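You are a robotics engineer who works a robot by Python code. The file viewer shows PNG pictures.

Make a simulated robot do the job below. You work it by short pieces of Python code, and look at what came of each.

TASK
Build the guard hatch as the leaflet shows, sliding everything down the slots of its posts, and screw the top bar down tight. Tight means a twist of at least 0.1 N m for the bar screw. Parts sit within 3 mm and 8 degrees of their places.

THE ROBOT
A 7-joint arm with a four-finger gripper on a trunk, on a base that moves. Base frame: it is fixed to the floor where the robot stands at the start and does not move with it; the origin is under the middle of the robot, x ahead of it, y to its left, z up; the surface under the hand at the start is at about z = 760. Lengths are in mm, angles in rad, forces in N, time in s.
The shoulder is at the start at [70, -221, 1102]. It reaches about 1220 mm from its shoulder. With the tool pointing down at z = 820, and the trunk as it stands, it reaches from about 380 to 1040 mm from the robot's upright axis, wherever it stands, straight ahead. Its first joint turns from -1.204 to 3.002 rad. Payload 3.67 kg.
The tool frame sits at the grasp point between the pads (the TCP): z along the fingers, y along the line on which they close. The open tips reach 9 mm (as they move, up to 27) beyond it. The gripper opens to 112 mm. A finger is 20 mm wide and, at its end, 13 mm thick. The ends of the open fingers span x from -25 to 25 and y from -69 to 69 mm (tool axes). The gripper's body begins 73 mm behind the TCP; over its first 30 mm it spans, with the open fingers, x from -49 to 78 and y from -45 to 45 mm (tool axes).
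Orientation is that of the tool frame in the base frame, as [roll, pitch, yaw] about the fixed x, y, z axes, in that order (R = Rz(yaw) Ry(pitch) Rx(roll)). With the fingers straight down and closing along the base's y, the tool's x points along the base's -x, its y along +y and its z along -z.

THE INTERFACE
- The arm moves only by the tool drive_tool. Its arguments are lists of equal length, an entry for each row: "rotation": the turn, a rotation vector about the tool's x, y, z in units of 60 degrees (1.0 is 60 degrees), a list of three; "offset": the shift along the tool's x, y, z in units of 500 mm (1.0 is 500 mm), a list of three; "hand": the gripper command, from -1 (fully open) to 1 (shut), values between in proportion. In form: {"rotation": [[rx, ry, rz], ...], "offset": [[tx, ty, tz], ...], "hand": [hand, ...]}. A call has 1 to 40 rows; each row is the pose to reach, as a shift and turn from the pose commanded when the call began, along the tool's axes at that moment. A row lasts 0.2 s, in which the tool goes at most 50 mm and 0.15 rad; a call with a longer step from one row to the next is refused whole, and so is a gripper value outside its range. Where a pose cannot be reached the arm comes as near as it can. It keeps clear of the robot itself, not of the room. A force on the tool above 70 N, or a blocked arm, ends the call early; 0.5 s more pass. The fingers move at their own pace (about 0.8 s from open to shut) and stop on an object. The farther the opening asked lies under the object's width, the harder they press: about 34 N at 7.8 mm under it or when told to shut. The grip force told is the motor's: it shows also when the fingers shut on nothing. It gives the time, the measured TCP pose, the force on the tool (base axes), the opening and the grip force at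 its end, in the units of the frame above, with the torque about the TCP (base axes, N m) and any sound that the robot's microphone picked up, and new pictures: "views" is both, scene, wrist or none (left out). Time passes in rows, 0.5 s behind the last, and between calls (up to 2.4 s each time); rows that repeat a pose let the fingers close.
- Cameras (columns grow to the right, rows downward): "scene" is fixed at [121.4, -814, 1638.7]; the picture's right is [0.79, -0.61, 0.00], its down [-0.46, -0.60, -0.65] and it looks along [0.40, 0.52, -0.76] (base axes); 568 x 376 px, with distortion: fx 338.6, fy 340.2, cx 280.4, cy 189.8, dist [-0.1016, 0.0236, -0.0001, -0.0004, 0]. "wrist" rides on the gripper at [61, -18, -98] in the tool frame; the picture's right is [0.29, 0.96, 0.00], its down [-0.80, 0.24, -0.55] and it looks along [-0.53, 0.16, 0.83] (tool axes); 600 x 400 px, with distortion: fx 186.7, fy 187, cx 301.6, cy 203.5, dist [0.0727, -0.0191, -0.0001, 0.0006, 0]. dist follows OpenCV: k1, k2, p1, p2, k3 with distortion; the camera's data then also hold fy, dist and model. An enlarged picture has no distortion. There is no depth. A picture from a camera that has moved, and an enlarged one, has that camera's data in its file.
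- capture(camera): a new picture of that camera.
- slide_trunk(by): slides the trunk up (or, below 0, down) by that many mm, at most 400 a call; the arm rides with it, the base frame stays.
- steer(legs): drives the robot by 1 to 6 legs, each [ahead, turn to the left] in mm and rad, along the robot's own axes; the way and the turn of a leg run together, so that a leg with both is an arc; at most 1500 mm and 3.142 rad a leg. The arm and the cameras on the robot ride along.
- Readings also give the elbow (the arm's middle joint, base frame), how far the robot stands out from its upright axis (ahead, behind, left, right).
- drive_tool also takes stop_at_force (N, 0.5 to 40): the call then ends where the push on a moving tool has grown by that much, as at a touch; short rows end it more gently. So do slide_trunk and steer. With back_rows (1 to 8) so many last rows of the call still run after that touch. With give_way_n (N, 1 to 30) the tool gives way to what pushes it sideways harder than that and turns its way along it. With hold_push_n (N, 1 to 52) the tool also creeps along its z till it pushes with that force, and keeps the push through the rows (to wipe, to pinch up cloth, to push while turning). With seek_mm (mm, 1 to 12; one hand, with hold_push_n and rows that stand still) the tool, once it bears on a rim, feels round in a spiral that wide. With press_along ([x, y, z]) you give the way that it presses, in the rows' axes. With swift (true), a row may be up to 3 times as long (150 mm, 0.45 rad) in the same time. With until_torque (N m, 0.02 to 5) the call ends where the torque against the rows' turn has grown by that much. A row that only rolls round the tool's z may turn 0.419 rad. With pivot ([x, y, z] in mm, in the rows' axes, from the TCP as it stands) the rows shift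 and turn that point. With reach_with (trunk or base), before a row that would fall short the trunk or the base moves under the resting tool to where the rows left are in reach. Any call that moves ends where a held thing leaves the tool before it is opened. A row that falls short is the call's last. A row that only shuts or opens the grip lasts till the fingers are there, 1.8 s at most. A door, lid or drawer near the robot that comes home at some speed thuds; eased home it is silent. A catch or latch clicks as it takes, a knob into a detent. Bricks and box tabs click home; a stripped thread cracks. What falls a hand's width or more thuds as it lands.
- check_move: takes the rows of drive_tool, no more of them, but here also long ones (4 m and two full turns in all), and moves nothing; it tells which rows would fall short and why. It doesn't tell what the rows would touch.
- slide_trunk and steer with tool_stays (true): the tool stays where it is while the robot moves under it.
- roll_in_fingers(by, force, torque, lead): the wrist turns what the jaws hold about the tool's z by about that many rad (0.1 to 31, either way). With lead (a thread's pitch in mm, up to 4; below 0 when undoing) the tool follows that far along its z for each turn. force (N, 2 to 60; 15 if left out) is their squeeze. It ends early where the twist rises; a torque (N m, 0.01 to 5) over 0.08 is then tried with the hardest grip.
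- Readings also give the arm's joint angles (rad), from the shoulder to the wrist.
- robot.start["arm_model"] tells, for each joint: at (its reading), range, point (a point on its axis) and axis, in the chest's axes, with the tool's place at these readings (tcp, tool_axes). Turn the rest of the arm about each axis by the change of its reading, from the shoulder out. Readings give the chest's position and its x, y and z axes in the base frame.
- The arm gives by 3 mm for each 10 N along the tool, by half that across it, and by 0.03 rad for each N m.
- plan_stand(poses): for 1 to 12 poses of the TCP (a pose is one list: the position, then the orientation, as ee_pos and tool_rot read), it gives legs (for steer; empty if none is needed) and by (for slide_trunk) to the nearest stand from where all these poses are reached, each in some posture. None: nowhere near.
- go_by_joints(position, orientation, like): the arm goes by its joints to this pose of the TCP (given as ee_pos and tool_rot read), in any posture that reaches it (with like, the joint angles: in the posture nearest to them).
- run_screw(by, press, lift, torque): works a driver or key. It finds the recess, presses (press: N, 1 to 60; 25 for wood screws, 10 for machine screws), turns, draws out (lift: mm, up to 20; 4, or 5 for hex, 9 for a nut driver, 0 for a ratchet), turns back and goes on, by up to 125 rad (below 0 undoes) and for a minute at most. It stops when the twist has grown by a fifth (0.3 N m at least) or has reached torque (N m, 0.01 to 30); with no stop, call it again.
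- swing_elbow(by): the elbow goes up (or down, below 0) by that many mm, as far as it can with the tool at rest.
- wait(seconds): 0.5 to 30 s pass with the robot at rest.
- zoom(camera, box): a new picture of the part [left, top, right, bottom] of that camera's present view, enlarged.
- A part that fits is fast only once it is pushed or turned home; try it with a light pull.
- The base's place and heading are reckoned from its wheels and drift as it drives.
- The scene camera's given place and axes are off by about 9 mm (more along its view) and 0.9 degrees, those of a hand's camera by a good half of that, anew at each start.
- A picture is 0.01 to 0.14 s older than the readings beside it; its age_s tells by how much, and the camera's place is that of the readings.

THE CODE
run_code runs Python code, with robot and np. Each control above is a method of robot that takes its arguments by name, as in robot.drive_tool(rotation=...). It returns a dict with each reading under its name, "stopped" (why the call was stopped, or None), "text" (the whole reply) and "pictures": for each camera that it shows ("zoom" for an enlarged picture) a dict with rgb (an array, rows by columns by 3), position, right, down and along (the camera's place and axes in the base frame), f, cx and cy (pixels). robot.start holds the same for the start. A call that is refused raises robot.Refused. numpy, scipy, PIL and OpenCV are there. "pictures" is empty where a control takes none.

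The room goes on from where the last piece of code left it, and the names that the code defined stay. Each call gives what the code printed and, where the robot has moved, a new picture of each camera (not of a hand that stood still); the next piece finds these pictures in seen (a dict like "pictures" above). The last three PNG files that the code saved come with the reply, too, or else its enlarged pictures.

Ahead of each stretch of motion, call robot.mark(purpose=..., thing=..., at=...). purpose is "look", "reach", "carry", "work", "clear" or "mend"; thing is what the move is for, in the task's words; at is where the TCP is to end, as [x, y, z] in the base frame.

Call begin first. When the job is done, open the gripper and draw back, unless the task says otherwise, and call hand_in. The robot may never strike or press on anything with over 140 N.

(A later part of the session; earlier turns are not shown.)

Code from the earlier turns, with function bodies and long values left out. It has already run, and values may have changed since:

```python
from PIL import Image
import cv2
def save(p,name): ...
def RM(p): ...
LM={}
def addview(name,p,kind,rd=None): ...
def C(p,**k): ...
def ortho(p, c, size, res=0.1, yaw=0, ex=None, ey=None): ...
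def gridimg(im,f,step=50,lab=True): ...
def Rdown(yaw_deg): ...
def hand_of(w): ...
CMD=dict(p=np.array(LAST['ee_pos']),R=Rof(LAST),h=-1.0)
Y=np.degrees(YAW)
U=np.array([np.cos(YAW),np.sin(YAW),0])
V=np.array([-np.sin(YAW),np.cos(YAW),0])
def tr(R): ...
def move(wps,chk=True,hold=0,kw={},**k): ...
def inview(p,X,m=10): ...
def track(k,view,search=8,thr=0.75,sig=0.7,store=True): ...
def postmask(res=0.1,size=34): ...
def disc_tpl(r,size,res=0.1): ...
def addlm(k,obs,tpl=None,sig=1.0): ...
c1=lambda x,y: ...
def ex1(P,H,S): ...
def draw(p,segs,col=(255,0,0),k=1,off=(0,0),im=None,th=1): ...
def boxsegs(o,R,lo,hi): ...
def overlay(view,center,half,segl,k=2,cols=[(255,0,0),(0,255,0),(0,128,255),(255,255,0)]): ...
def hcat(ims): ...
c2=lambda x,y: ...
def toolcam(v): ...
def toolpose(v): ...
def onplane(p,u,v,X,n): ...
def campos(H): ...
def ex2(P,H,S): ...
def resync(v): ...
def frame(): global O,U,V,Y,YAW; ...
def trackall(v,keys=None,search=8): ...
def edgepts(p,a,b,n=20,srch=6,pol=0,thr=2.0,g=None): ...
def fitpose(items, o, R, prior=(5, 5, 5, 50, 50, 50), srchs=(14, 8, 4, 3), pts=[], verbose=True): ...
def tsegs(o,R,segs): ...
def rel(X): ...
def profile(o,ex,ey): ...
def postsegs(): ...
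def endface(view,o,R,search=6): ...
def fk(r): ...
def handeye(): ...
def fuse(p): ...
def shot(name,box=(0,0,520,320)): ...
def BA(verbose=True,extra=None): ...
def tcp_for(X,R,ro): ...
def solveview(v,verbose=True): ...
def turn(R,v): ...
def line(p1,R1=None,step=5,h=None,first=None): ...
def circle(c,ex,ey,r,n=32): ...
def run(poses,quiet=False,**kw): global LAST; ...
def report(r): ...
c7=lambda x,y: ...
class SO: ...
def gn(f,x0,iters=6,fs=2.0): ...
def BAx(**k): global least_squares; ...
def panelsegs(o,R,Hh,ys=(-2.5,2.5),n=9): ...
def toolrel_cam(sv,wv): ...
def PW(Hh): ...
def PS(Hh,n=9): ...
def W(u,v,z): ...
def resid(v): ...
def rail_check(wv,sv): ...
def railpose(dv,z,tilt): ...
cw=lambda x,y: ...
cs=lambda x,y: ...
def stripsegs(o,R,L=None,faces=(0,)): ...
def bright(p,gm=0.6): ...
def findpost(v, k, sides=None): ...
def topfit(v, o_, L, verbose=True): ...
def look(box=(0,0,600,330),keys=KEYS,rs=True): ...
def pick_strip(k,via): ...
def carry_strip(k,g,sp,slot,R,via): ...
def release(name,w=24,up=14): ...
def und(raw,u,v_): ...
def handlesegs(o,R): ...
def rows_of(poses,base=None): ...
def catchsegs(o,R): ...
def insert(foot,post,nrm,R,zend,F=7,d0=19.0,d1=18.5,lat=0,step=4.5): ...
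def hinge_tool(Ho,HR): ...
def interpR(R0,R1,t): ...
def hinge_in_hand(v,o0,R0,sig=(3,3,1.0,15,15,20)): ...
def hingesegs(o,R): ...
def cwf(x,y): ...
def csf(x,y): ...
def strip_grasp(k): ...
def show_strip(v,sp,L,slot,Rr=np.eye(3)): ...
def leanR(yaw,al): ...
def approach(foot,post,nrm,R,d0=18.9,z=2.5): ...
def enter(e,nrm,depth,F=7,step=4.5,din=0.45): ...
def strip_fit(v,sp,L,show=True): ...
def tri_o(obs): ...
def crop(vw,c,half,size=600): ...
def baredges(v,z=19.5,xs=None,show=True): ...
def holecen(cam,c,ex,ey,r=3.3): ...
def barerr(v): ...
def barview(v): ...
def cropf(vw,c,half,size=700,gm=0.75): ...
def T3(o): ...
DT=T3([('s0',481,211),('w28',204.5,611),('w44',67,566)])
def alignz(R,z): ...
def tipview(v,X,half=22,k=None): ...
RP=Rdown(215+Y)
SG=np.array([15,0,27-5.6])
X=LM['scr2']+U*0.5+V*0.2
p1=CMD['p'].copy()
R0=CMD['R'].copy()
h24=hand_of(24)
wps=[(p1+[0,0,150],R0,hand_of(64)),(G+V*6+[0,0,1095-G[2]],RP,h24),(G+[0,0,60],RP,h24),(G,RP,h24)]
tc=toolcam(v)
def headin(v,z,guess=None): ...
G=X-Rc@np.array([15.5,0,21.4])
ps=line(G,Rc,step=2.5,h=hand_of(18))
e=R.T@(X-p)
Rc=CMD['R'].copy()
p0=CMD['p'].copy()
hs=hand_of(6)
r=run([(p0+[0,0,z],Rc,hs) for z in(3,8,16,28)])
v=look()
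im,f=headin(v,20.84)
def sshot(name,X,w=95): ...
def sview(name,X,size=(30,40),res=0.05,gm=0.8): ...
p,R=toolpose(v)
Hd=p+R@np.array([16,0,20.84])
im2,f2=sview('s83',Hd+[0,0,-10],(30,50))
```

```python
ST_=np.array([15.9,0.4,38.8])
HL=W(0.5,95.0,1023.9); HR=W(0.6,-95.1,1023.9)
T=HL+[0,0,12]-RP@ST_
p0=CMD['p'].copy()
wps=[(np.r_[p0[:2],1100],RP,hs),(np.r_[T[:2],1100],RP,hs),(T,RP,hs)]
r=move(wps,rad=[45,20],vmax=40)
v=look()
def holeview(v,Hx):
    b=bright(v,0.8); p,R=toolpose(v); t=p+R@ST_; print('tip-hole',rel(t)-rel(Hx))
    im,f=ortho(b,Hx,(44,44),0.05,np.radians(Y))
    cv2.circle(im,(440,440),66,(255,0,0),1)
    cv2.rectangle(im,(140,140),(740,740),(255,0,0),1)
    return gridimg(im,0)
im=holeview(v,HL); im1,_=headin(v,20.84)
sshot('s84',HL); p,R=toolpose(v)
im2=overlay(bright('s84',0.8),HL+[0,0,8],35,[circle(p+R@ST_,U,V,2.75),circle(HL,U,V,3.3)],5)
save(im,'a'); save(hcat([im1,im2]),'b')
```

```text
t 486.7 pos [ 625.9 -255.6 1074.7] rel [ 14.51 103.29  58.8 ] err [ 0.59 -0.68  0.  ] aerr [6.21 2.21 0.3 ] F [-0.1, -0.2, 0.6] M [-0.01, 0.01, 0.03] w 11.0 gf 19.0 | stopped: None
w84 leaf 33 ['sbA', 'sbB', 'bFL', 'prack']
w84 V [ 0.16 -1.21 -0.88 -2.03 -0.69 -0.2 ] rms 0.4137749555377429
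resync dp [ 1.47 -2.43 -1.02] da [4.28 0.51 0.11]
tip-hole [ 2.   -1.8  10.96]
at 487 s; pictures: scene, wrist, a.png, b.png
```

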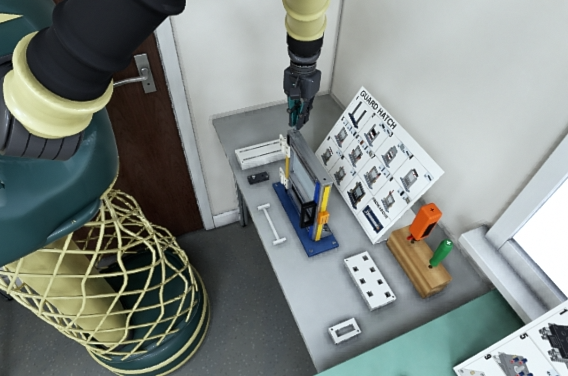

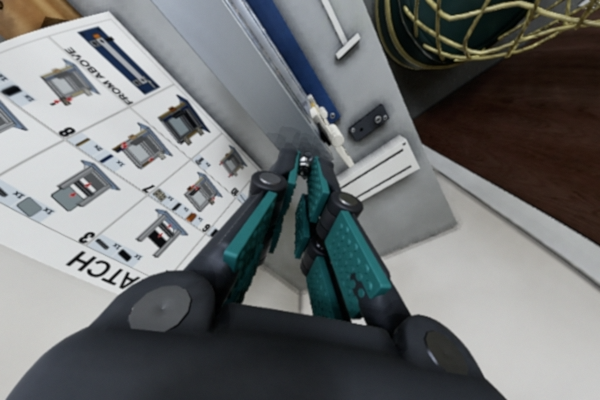

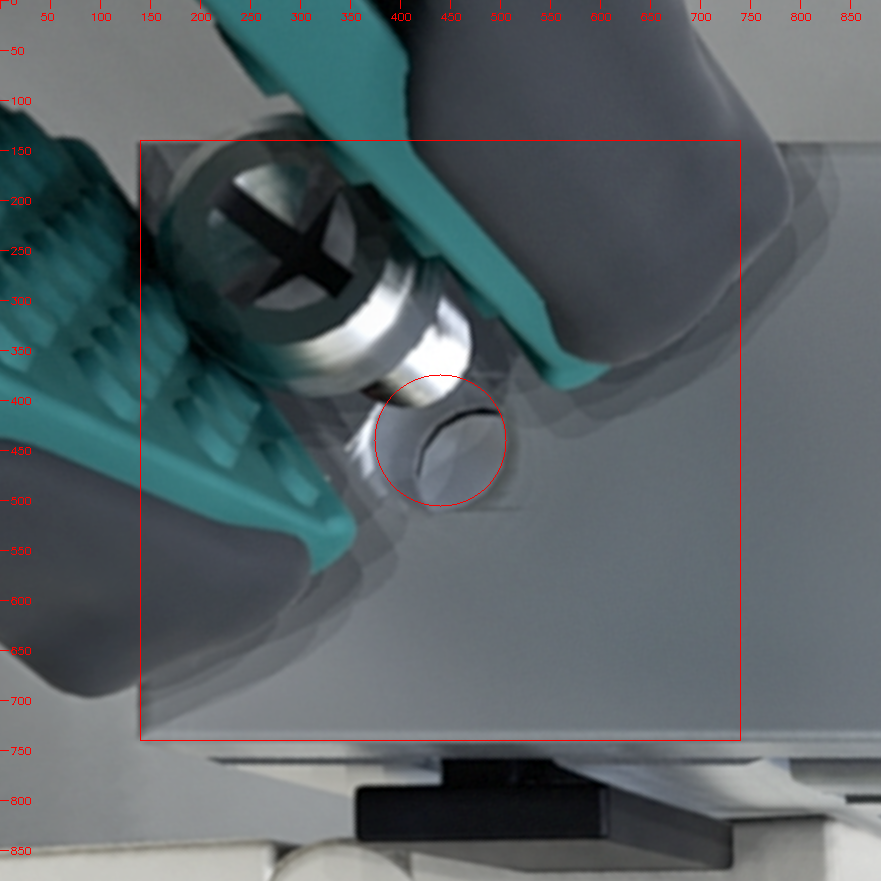

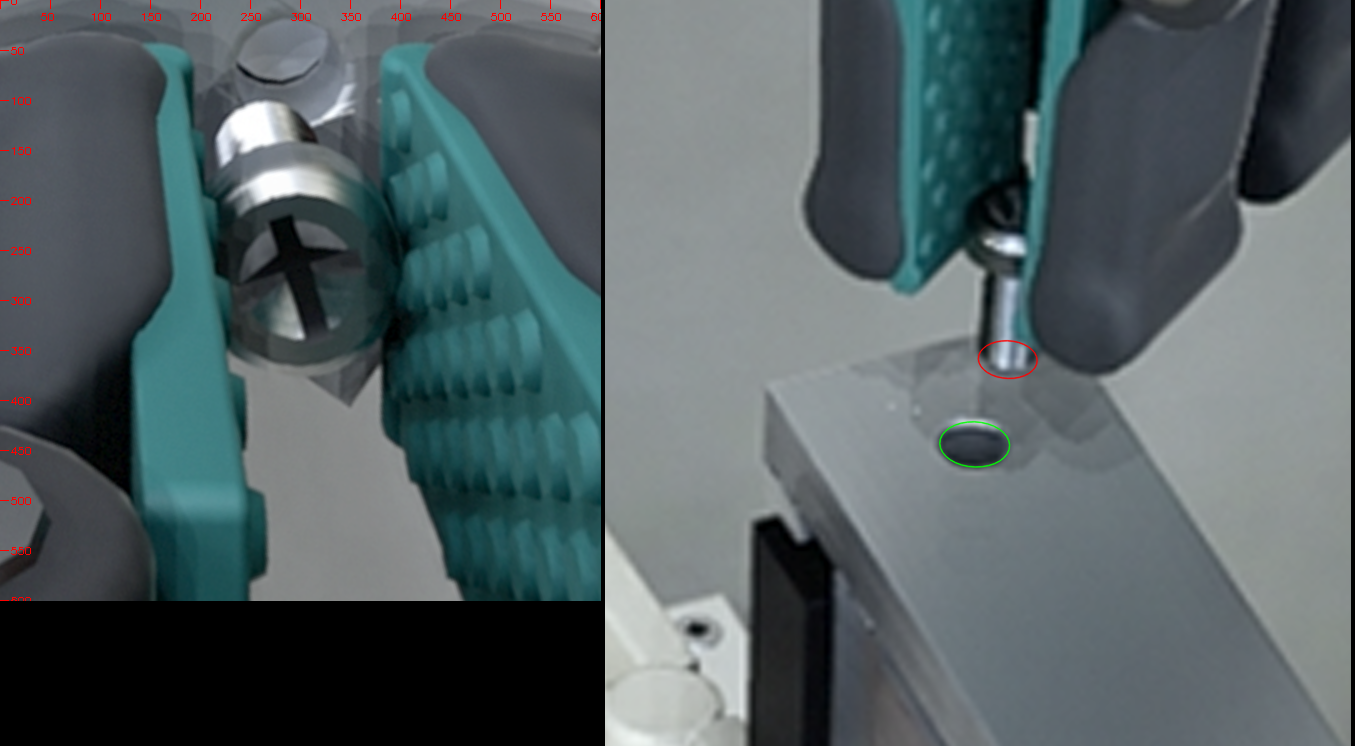

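```python
def both(v,Hx,sn):
    im=holeview(v,Hx); sshot(sn,Hx); p,R=toolpose(v)
    im2=overlay(bright(sn,0.8),Hx+[0,0,5],22,[circle(p+R@ST_,U,V,2.75),circle(Hx,U,V,3.3)],8)
    save(hcat([im,im2]),'a')
Rc=CMD['R'].copy()
T=HL+[0,0,2.2]-Rc@ST_
r=run(line(T,Rc,step=4))
v=look(); both(v,HL,'s85')
```

```text
t 487.5 pos [ 624.8 -254.7 1065.7] rel [ 13.21 103.87  49.8 ] err [-0.53  0.38  0.79] aerr [0.05 1.03 2.19] F [0.1, 0.1, -0.3] M [0.0, 0.02, -0.01] w 11.0 gf 19.3 | stopped: None
w85 leaf 31 ['sbA', 'sbB', 'bFL', 'prack']
w85 V [-0.13 -0.58  0.33  0.37 -0.12 -1.55] rms 0.3816040339805883
resync dp [-0.13  0.25  1.13] da [ 0.82  0.63 -0.19]
tip-hole [-0.23  0.24  3.33]
at 488 s; pictures: scene, wrist, a.png
```

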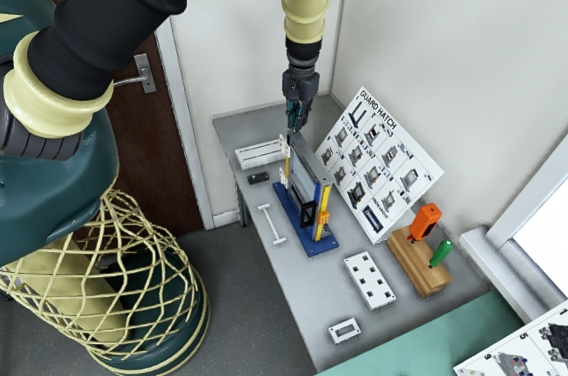

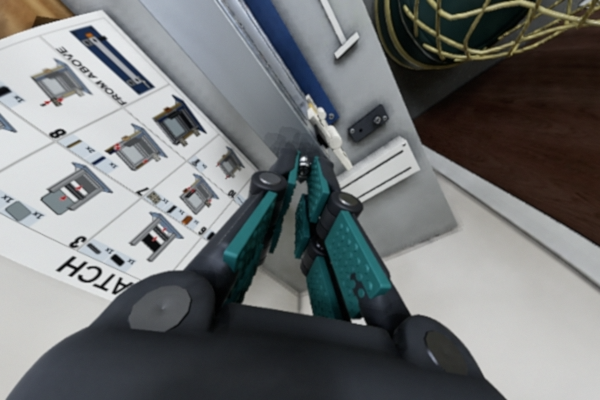

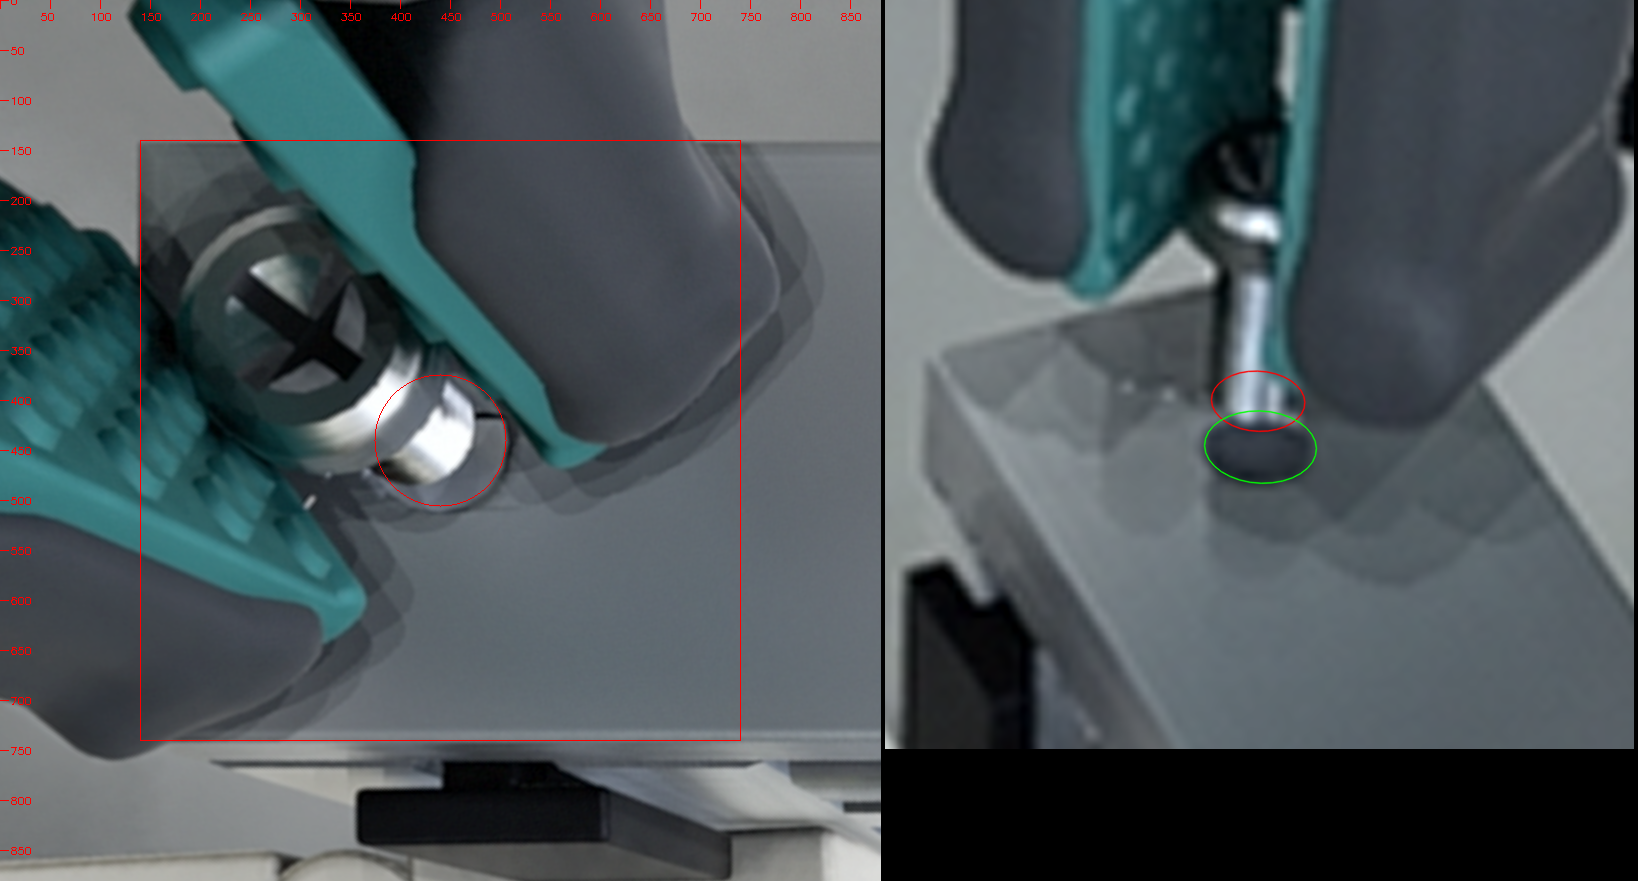

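```python
Rc=CMD['R'].copy(); p0=CMD['p'].copy()
T=p0+[0,0,-10.3]+U*0.1-V*0.15
r=run(line(T,Rc,step=1.5),stop_at_force=3.5)
v=look(); both(v,HL,'s86')
```

```text
t 489.2 pos [ 623.5 -253.7 1055.1] rel [ 11.69 104.48  39.2 ] err [-1.75  1.3  -0.64] aerr [-0.77  0.4   2.38] F [0.3, -0.1, 0.0] M [0.0, 0.03, 0.02] w 11.0 gf 18.8 | stopped: None
w86 leaf 31 ['sbA', 'sbB', 'bFL', 'prack']
w86 V [ 0.26 -0.2   0.65  0.85 -0.73 -0.25] rms 0.401735657689916
resync dp [-0.4   0.52  0.04] da [ 0.08 -0.49  0.43]
tip-hole [-0.63  0.49 -6.93]
at 489 s; pictures: scene, wrist, a.png
```

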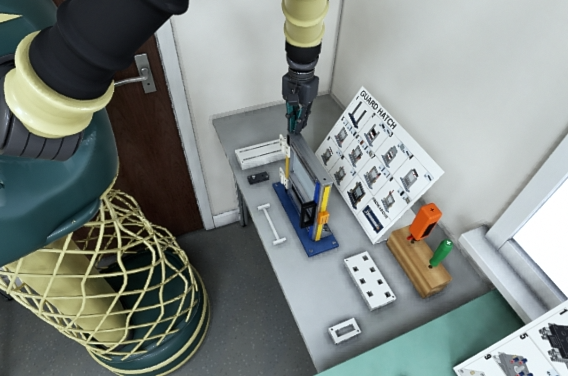

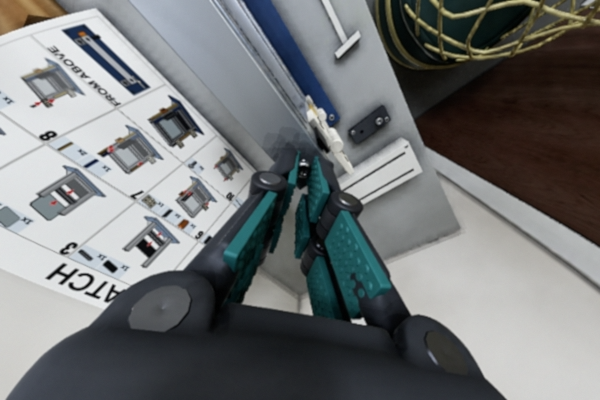

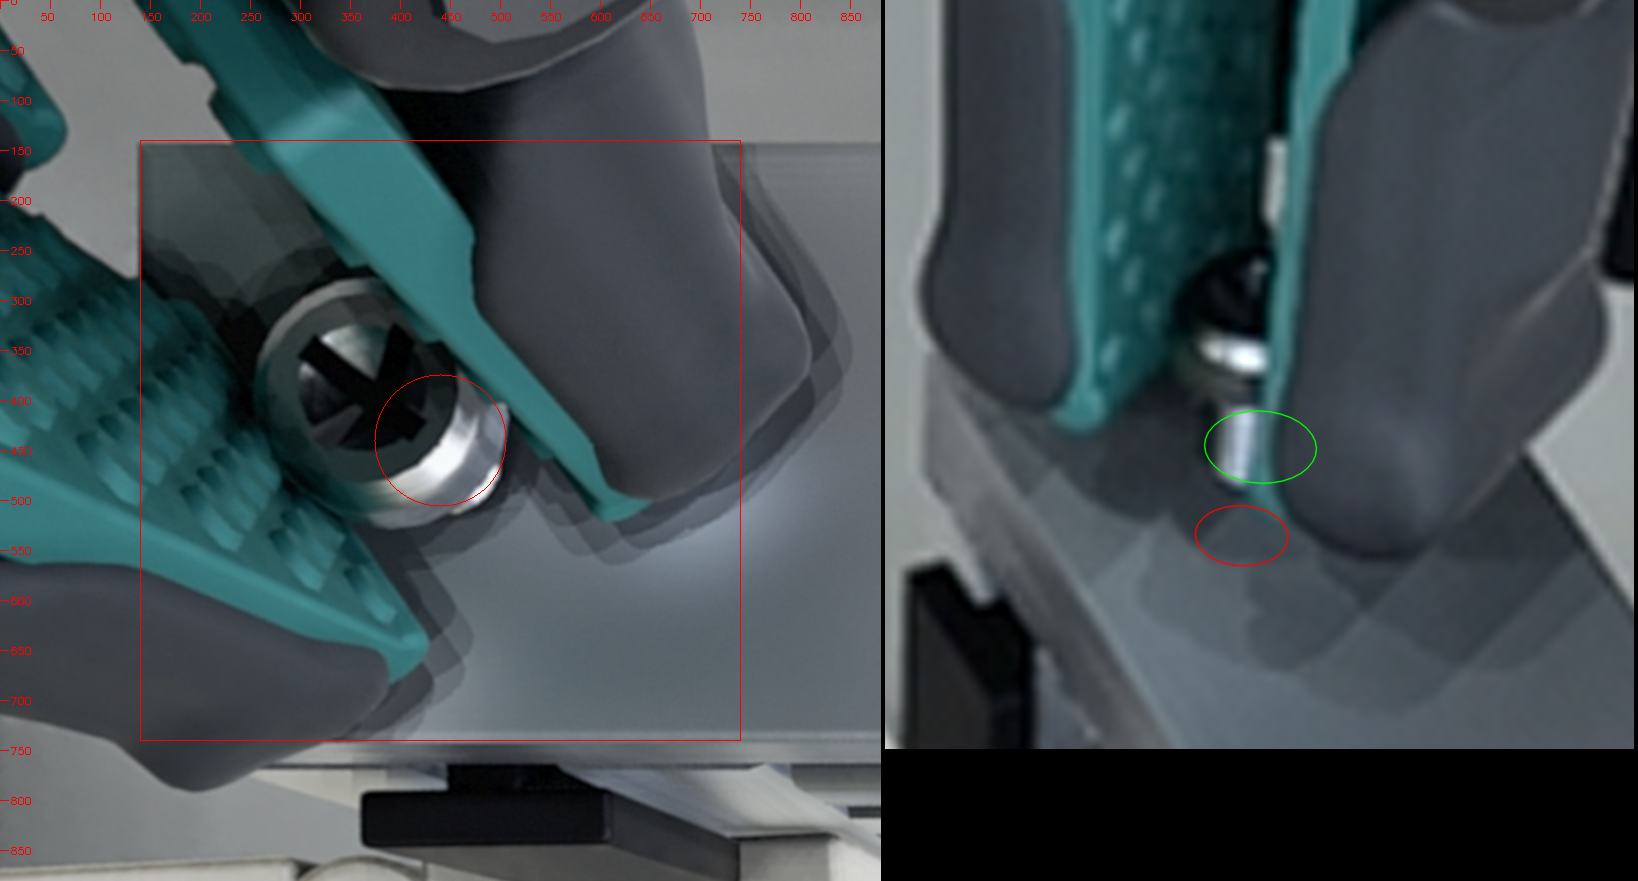

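```python
Rc=CMD['R'].copy(); p0=CMD['p'].copy()
robot.mark(purpose='clear',thing='bar screw',at=(p0+[0,0,25]).tolist())
r=run([(p0,Rc,h24)]*2+[(p0+[0,0,6],Rc,h24),(p0+[0,0,20],Rc,h24)])
sshot('s87',HL); save(overlay(bright('s87',0.8),HL+[0,0,5],22,[],8),'b')
X=LM['scr1'].copy(); G=X-RP@np.array([15.7,0,21.0])
robot.mark(purpose='reach',thing='bar screw',at=G.tolist())
wps=[(np.r_[G[:2],1088],RP,h24),(G+[0,0,50],RP,h24),(G+[0,0,2],RP,h24)]
r=move(wps,rad=[45,10])
v=look()
p,R=toolpose(v); e=R.T@(X-p); print(e)
im,f=headin(v,e[2]); save(im,'a')
```

```text
t 490.7 pos [ 625.5 -254.  1073.2] rel [ 13.7  104.73  57.3 ] err [ 0.65  0.47 -2.59] aerr [1.65 2.84 1.95] F [0.0, 0.1, 0.4] M [-0.01, -0.02, 0.0] w 23.8 gf 0.0 | stopped: None
t 493.8 pos [ 557.6 -131.7  804.4] rel [ -84.32  204.53 -211.5 ] err [-1.07  0.94 -0.67] aerr [ 0.22  1.14 -1.7 ] F [-0.2, -1.2, 1.2] M [0.02, 0.02, 0.02] w 23.8 gf 0.1 | stopped: None
w87 leaf 1 ['bFL', 'prack']
w87 V [-0.09  0.3  -0.62 -0.24 -0.36  0.76] rms 0.09378692173796531
resync dp [-0.41  1.57 -1.4 ] da [-0.59 -0.36 -0.46]
[15.84 -1.61 21.6 ]
at 494 s; pictures: scene, wrist, b.png, a.png
```

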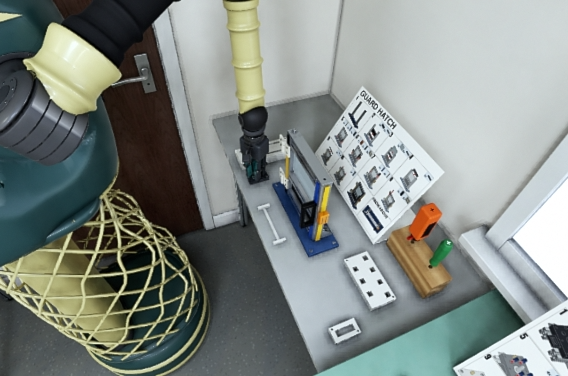

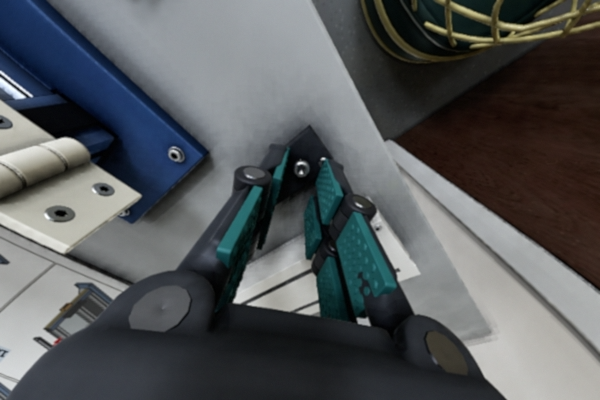

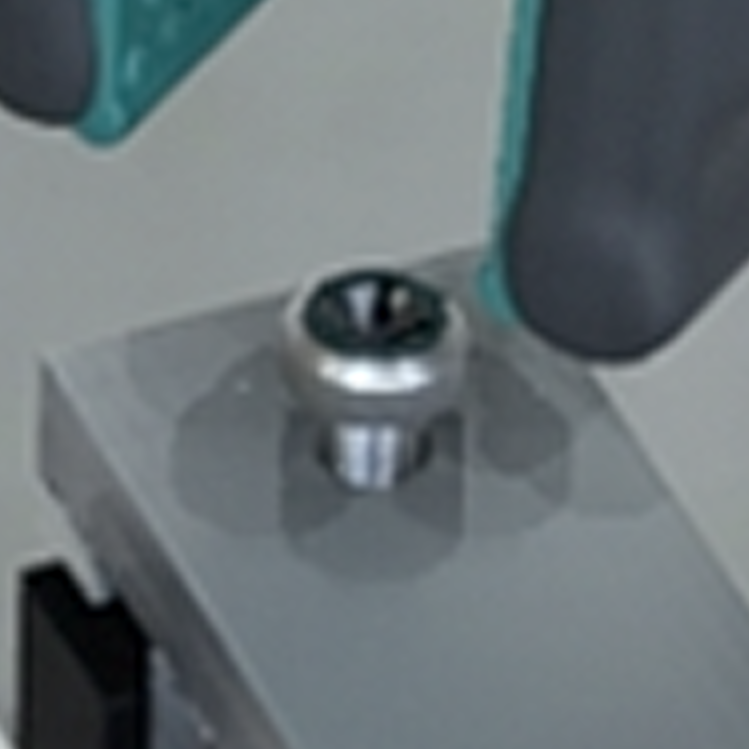

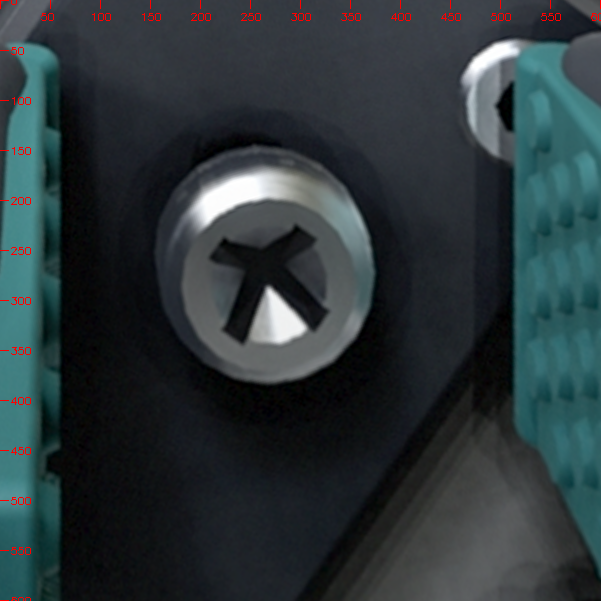

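```python
Rc=CMD['R'].copy()
G=X-Rc@np.array([15.85,0,21.1])
r=run(line(G,Rc,step=1.2,h=hand_of(18)))
v=look()
p,R=toolpose(v); e=R.T@(X-p); print(e)
im,f=headin(v,e[2]); save(im,'b')
assert abs(e[1])<1.1 and 19<e[2]<22.5
ZH=e[2]
Rc=CMD['R'].copy(); p0=CMD['p'].copy()
r=run([(p0,Rc,hs)]*3)
assert 8<r['width']<12.5
ST_=np.array([e[0],0.3,ZH+18])
T=HR+[0,0,11]-RP@ST_
robot.mark(purpose='carry',thing='bar screw',at=T.tolist())
wps=[(p0+[0,0,25],Rc,hs),(np.r_[p0[:2],1110],RP,hs),(np.r_[T[:2],1110]-U*10,RP,hs),(T,RP,hs)]
r=move(wps,rad=[5,50,22],vmax=40,acc=0.26)
v=look(); both(v,HR,'s89'); im1,_=headin(v,ZH); save(im1,'c')
```

```text
t 494.7 pos [ 557.5 -132.1  803.6] rel [ -84.31  204.12 -212.3 ] err [-1.31  0.49  0.43] aerr [ 0.81  1.5  -1.24] F [0.0, -0.7, 1.1] M [0.0, 0.02, -0.01] w 17.5 gf 0.1 | stopped: None
w88 leaf 2 ['bFL', 'prack']
w88 V [ 0.11 -0.07  0.17 -1.98 -0.32 -0.91] rms 1.3244932452376006
resync dp [-0.15 -0.41  0.61] da [-1.48 -0.16 -1.23]
[15.56  0.34 21.72]
t 495.7 pos [ 557.9 -132.6  804.1] rel [ -83.79  203.74 -211.8 ] err [-0.76  0.39  0.31] aerr [ 2.3   1.66 -0.01] F [-0.7, 0.1, 0.6] M [0.02, 0.0, 0.0] w 10.7 gf 19.6 | stopped: None
   mean force : [0.05, 0.22, 0.11]
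t 500.1 pos [ 574.9 -439.  1074.3] rel [ 14.19 -87.07  58.4 ] err [ 0.47 -0.8  -0.32] aerr [ 2.11  1.81 -1.7 ] F [-1.0, 0.3, 0.5] M [0.0, -0.02, 0.0] w 10.7 gf 19.1 | stopped: None
w89 leaf 20 ['sbA', 'sbB', 'bFL', 'bFR', 'bBR', 'prack', 'rackscr']
w89 V [-0.4  -0.43  0.29 -0.74 -1.88  1.26] rms 0.28830647742944904
dropped ['L52']
resync dp [ 0.67 -1.37 -0.35] da [ 1.   -0.27 -0.41]
tip-hole [ 1.   -1.1  10.64]
at 500 s; pictures: scene, wrist, b.png, a.png, c.png
```

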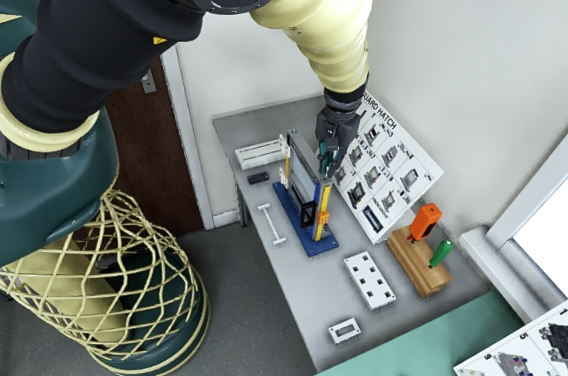

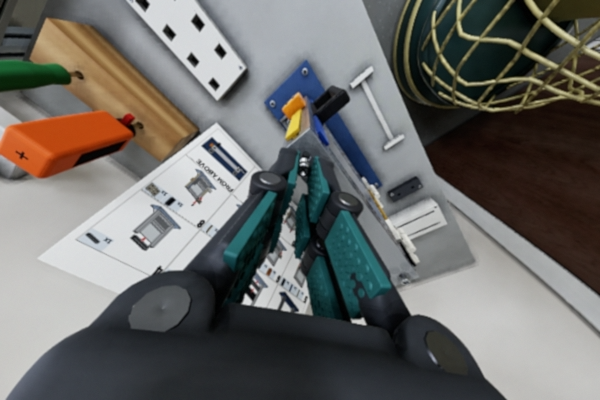

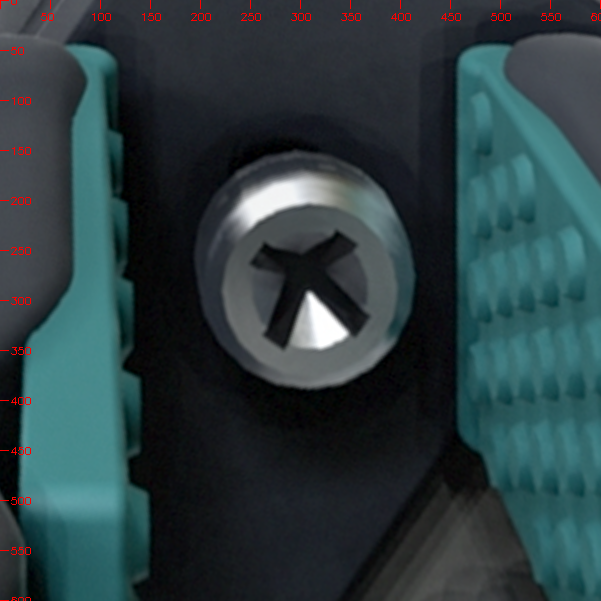

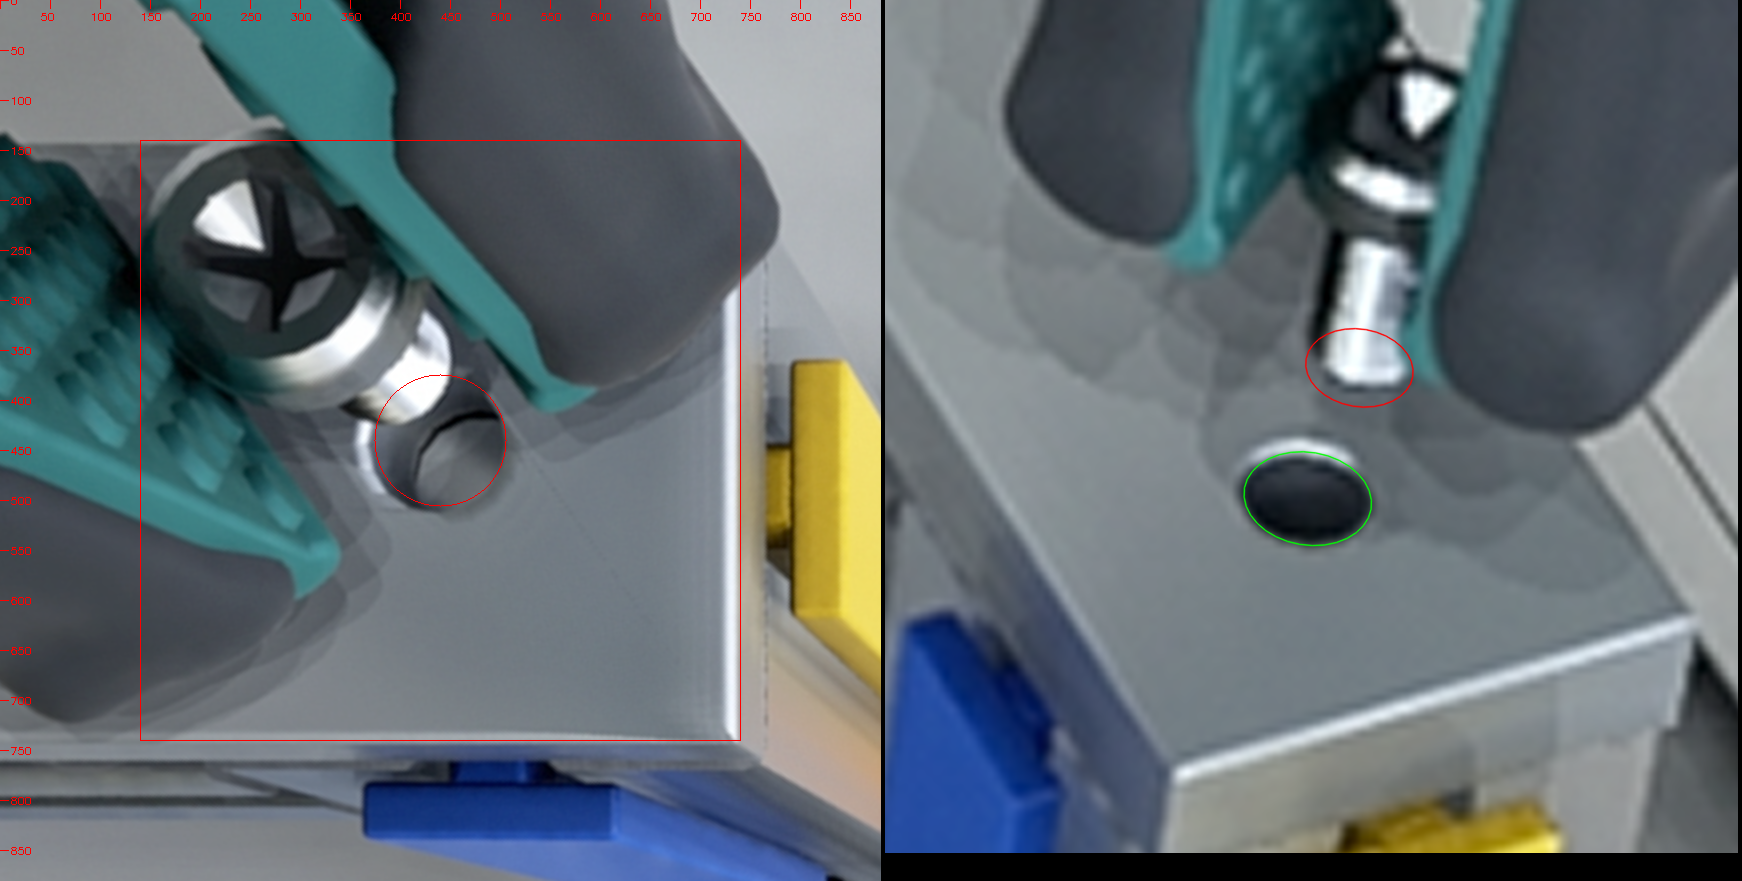

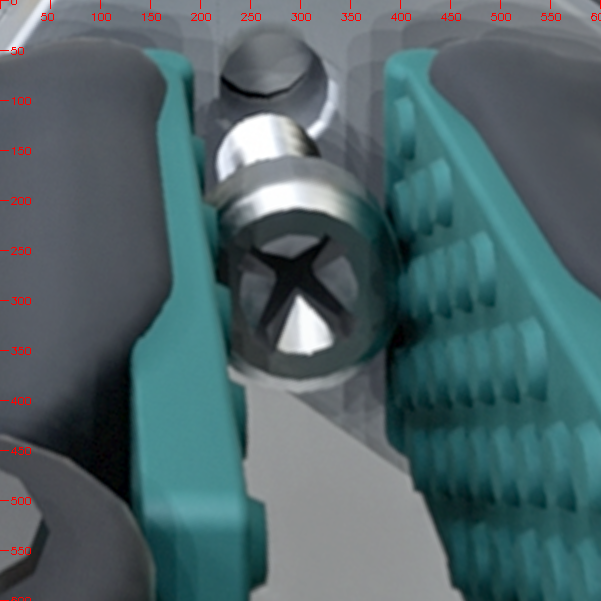

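```python
ST_=np.array([15.3,0.35,39.2]); HR=W(0.45,-95.0,1023.9)
Rc=CMD['R'].copy()
T=HR+[0,0,2.2]-Rc@ST_
r=run(line(T,Rc,step=4))
v=look(); both(v,HR,'s90')
p,R=toolpose(v); e=p+R@ST_-HR
if np.hypot(*e[:2])<0.55:
    Rc=CMD['R'].copy(); T=CMD['p']-e*[0.5,0.5,1]+[0,0,-7]
    r=run(line(T,Rc,step=1.5),stop_at_force=3.5)
    v=look(); both(v,HR,'s91')
```

```text
t 501.2 pos [ 574.7 -438.2 1065.2] rel [ 13.79 -86.35  49.3 ] err [ 0.63  0.04 -0.11] aerr [-1.44  3.3  -1.28] F [0.5, -0.4, 0.1] M [0.01, 0.03, 0.01] w 10.7 gf 19.2 | stopped: None
w90 leaf 18 ['sbA', 'sbB', 'bFL', 'bFR', 'bBR', 'prack', 'rackscr']
w90 V [-0.33 -0.84 -0.17  0.82 -0.84 -0.29] rms 0.169337661295499
dropped ['L52']
resync dp [ 0.55 -0.4  -0.06] da [-0.38  0.24 -0.63]
tip-hole [ 0.63 -0.25  2.15]
at 501 s; pictures: scene, wrist, a.png
```

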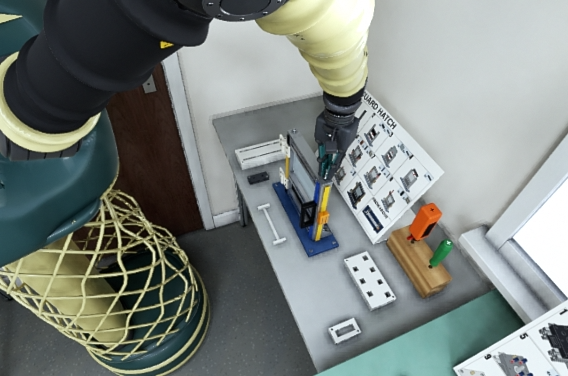

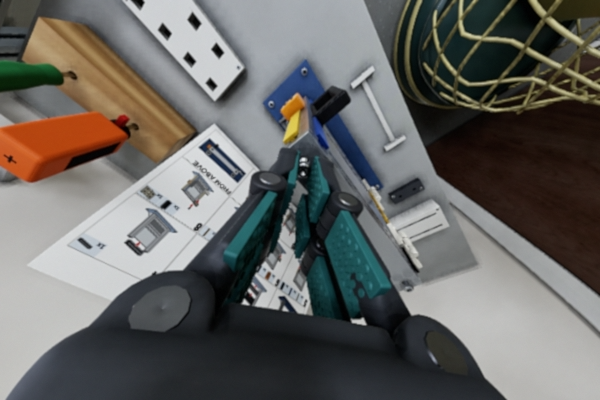

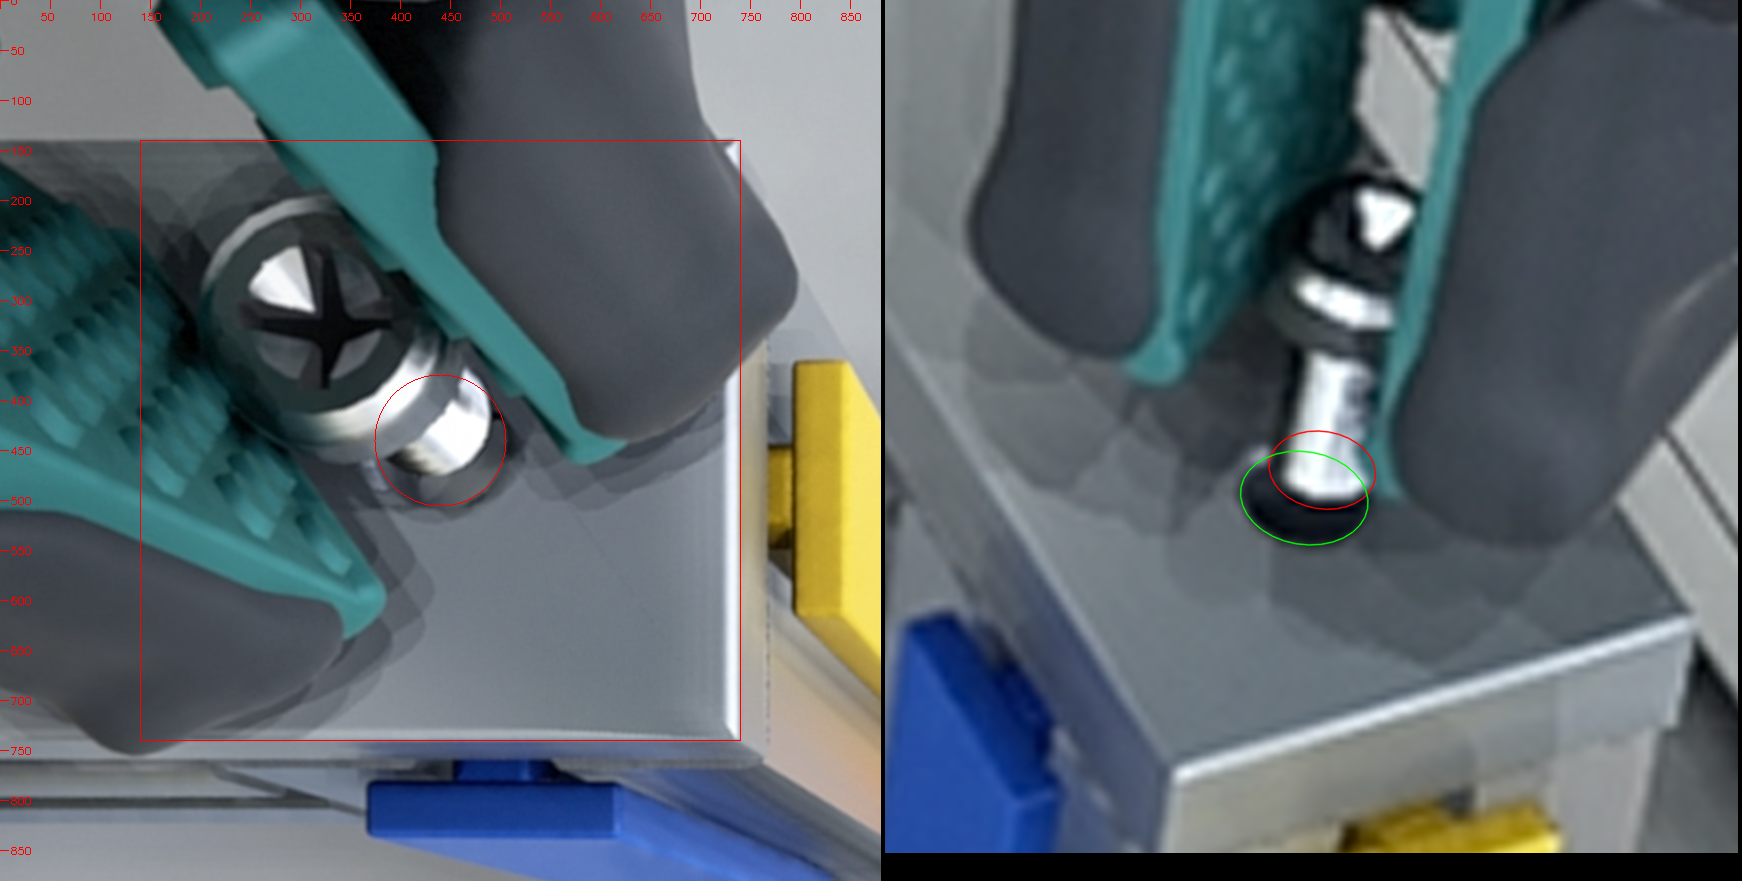

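```python
Rc=CMD['R'].copy(); p0=CMD['p']-e*[0.7,0.7,0]+[0,0,-0.8]; T=np.r_[p0[:2],CMD['p'][2]-e[2]-7]
r=run([(p0,Rc,hs)]+line(T,Rc,step=1.5,first=p0),stop_at_force=3.5)
v=look(); both(v,HR,'s91')
```

```text
t 503.5 pos [ 573.2 -437.6 1055. ] rel [ 12.18 -86.17  39.1 ] err [-1.04  0.76  0.  ] aerr [3.72 1.57 0.34] F [-0.7, 2.7, -1.5] M [0.08, -0.03, -0.01] w 10.7 gf 19.5 | stopped: stopped in row 7: the force on the tool changed by as much as was asked; the commanded pose now lies on the row's line, as far along as the tool got
w91 leaf 17 ['sbA', 'sbB', 'bFL', 'bFR', 'bBR', 'prack', 'rackscr']
w91 V [-0.52  0.21 -0.49 -0.95 -0.69 -0.69] rms 0.18472360913582664
resync dp [-0.52  0.61 -0.21] da [ 2.21  0.47 -0.07]
tip-hole [-0.51  0.46 -8.32]
at 503 s; pictures: scene, wrist, a.png
```

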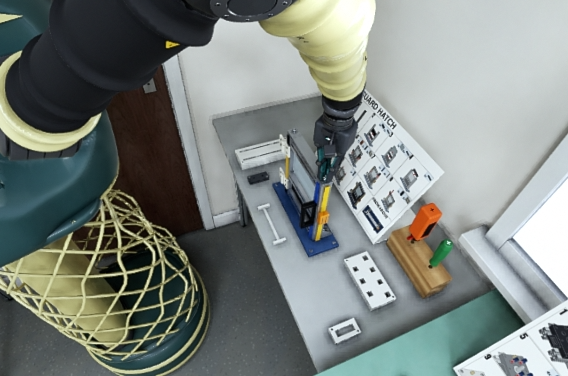

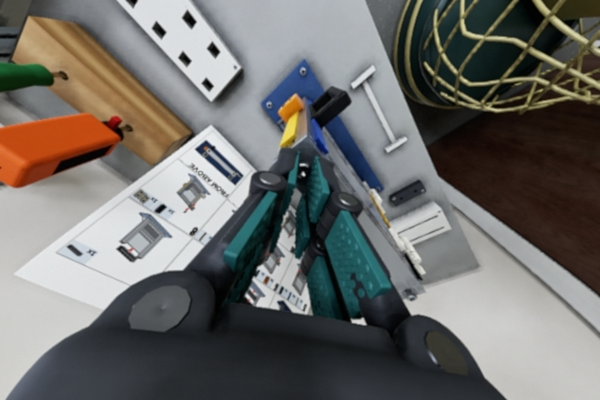

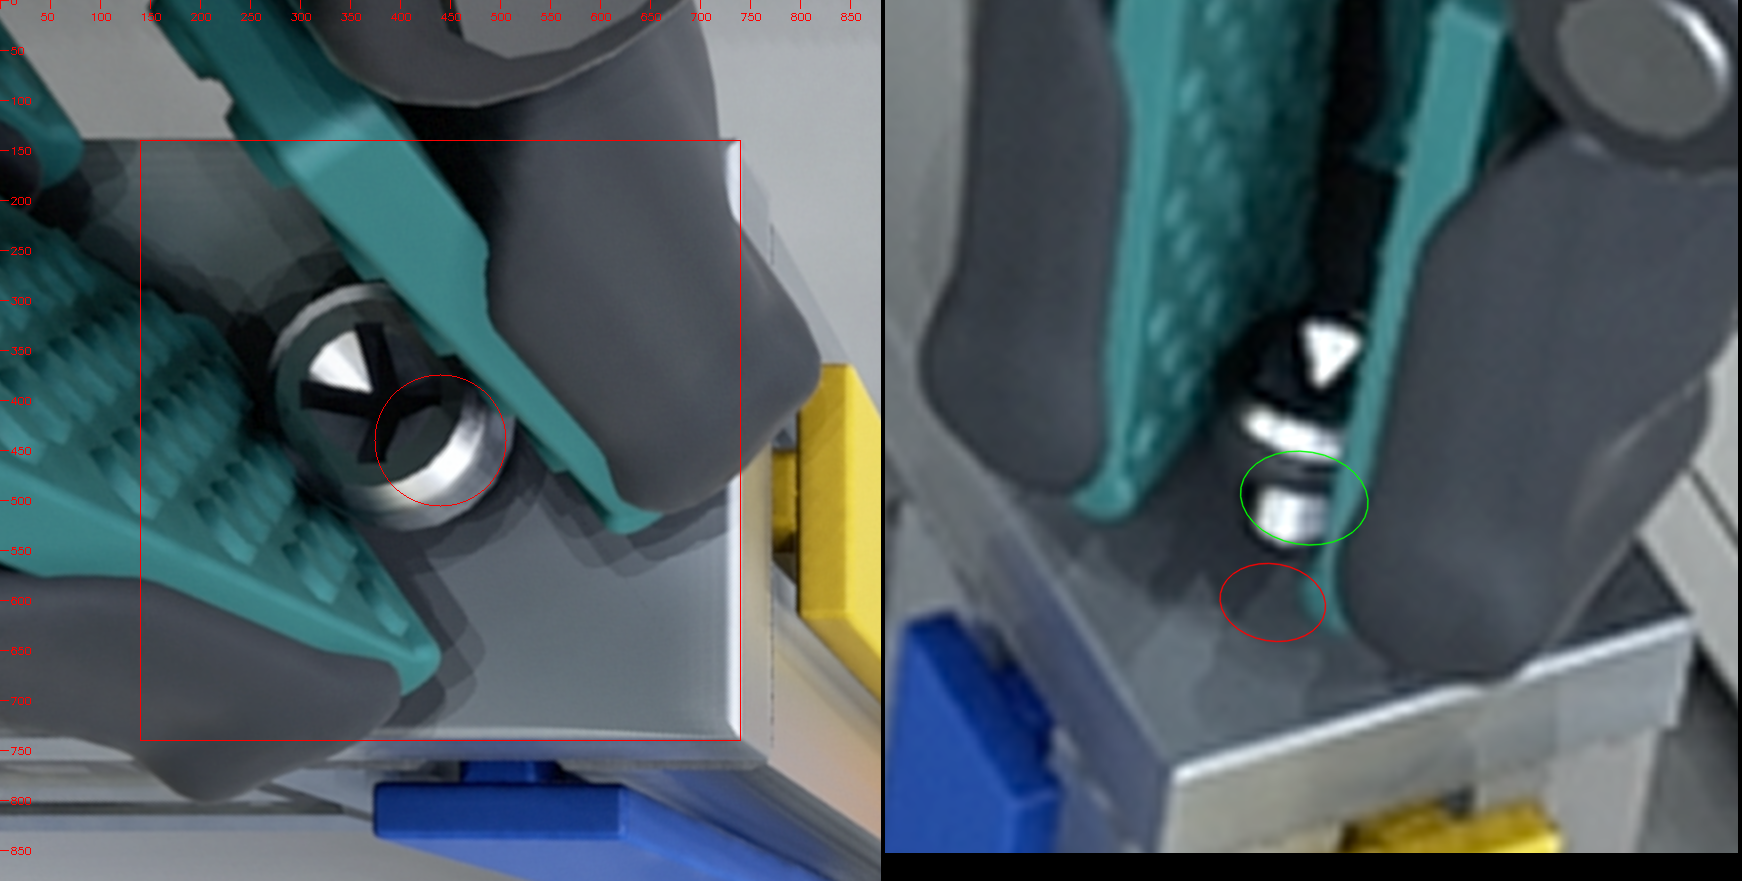

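```python
Rc=CMD['R'].copy(); p0=CMD['p'].copy()
robot.mark(purpose='clear',thing='bar screw',at=(p0+[0,0,25]).tolist())
r=run([(p0,Rc,h24)]*2+[(p0+[0,0,7],Rc,h24),(p0+[0,0,25],Rc,h24)])
v=look()
sshot('s92R',HR); sshot('s92L',HL); sshot('s92D',DT)
FS={}; ims=[]
for vw,X_,key in [(v,HR,'wR'),('s92R',HR,'sR'),(v,HL,'wL'),('s92L',HL,'sL')]:
    im,f=ortho(bright(vw,0.8),X_+[0,0,10],(20,20),0.05,np.radians(Y)); FS[key]=(vw,f); ims.append(gridimg(im,0))
ims2=[]
for vw in [v,'s92D','w89','w91']:
    im,f=ortho(bright(vw,0.8),DT,(48,48),0.12,np.radians(Y)); FS['D'+vw]=(vw,f); ims2.append(gridimg(im,0))
save(np.vstack([hcat(ims),hcat(ims2)]),'a')
```

```text
t 505.0 pos [ 572.2 -438.5 1080. ] rel [ 11.46 -87.3   64.1 ] err [-1.52 -0.75  0.21] aerr [1.51 1.1  0.41] F [0.1, -0.8, 1.0] M [0.0, -0.03, 0.03] w 23.9 gf 0.1 | stopped: None
w92 leaf 23 ['sbA', 'sbB', 'bFL', 'bFR', 'bBR', 'prack', 'rackscr']
w92 V [ 0.27  0.99 -0.09 -1.15 -1.66  0.31] rms 0.21769919235133625
resync dp [-0.22  0.31  0.49] da [ 0.56 -2.07  0.22]
at 505 s; pictures: scene, wrist, a.png
```

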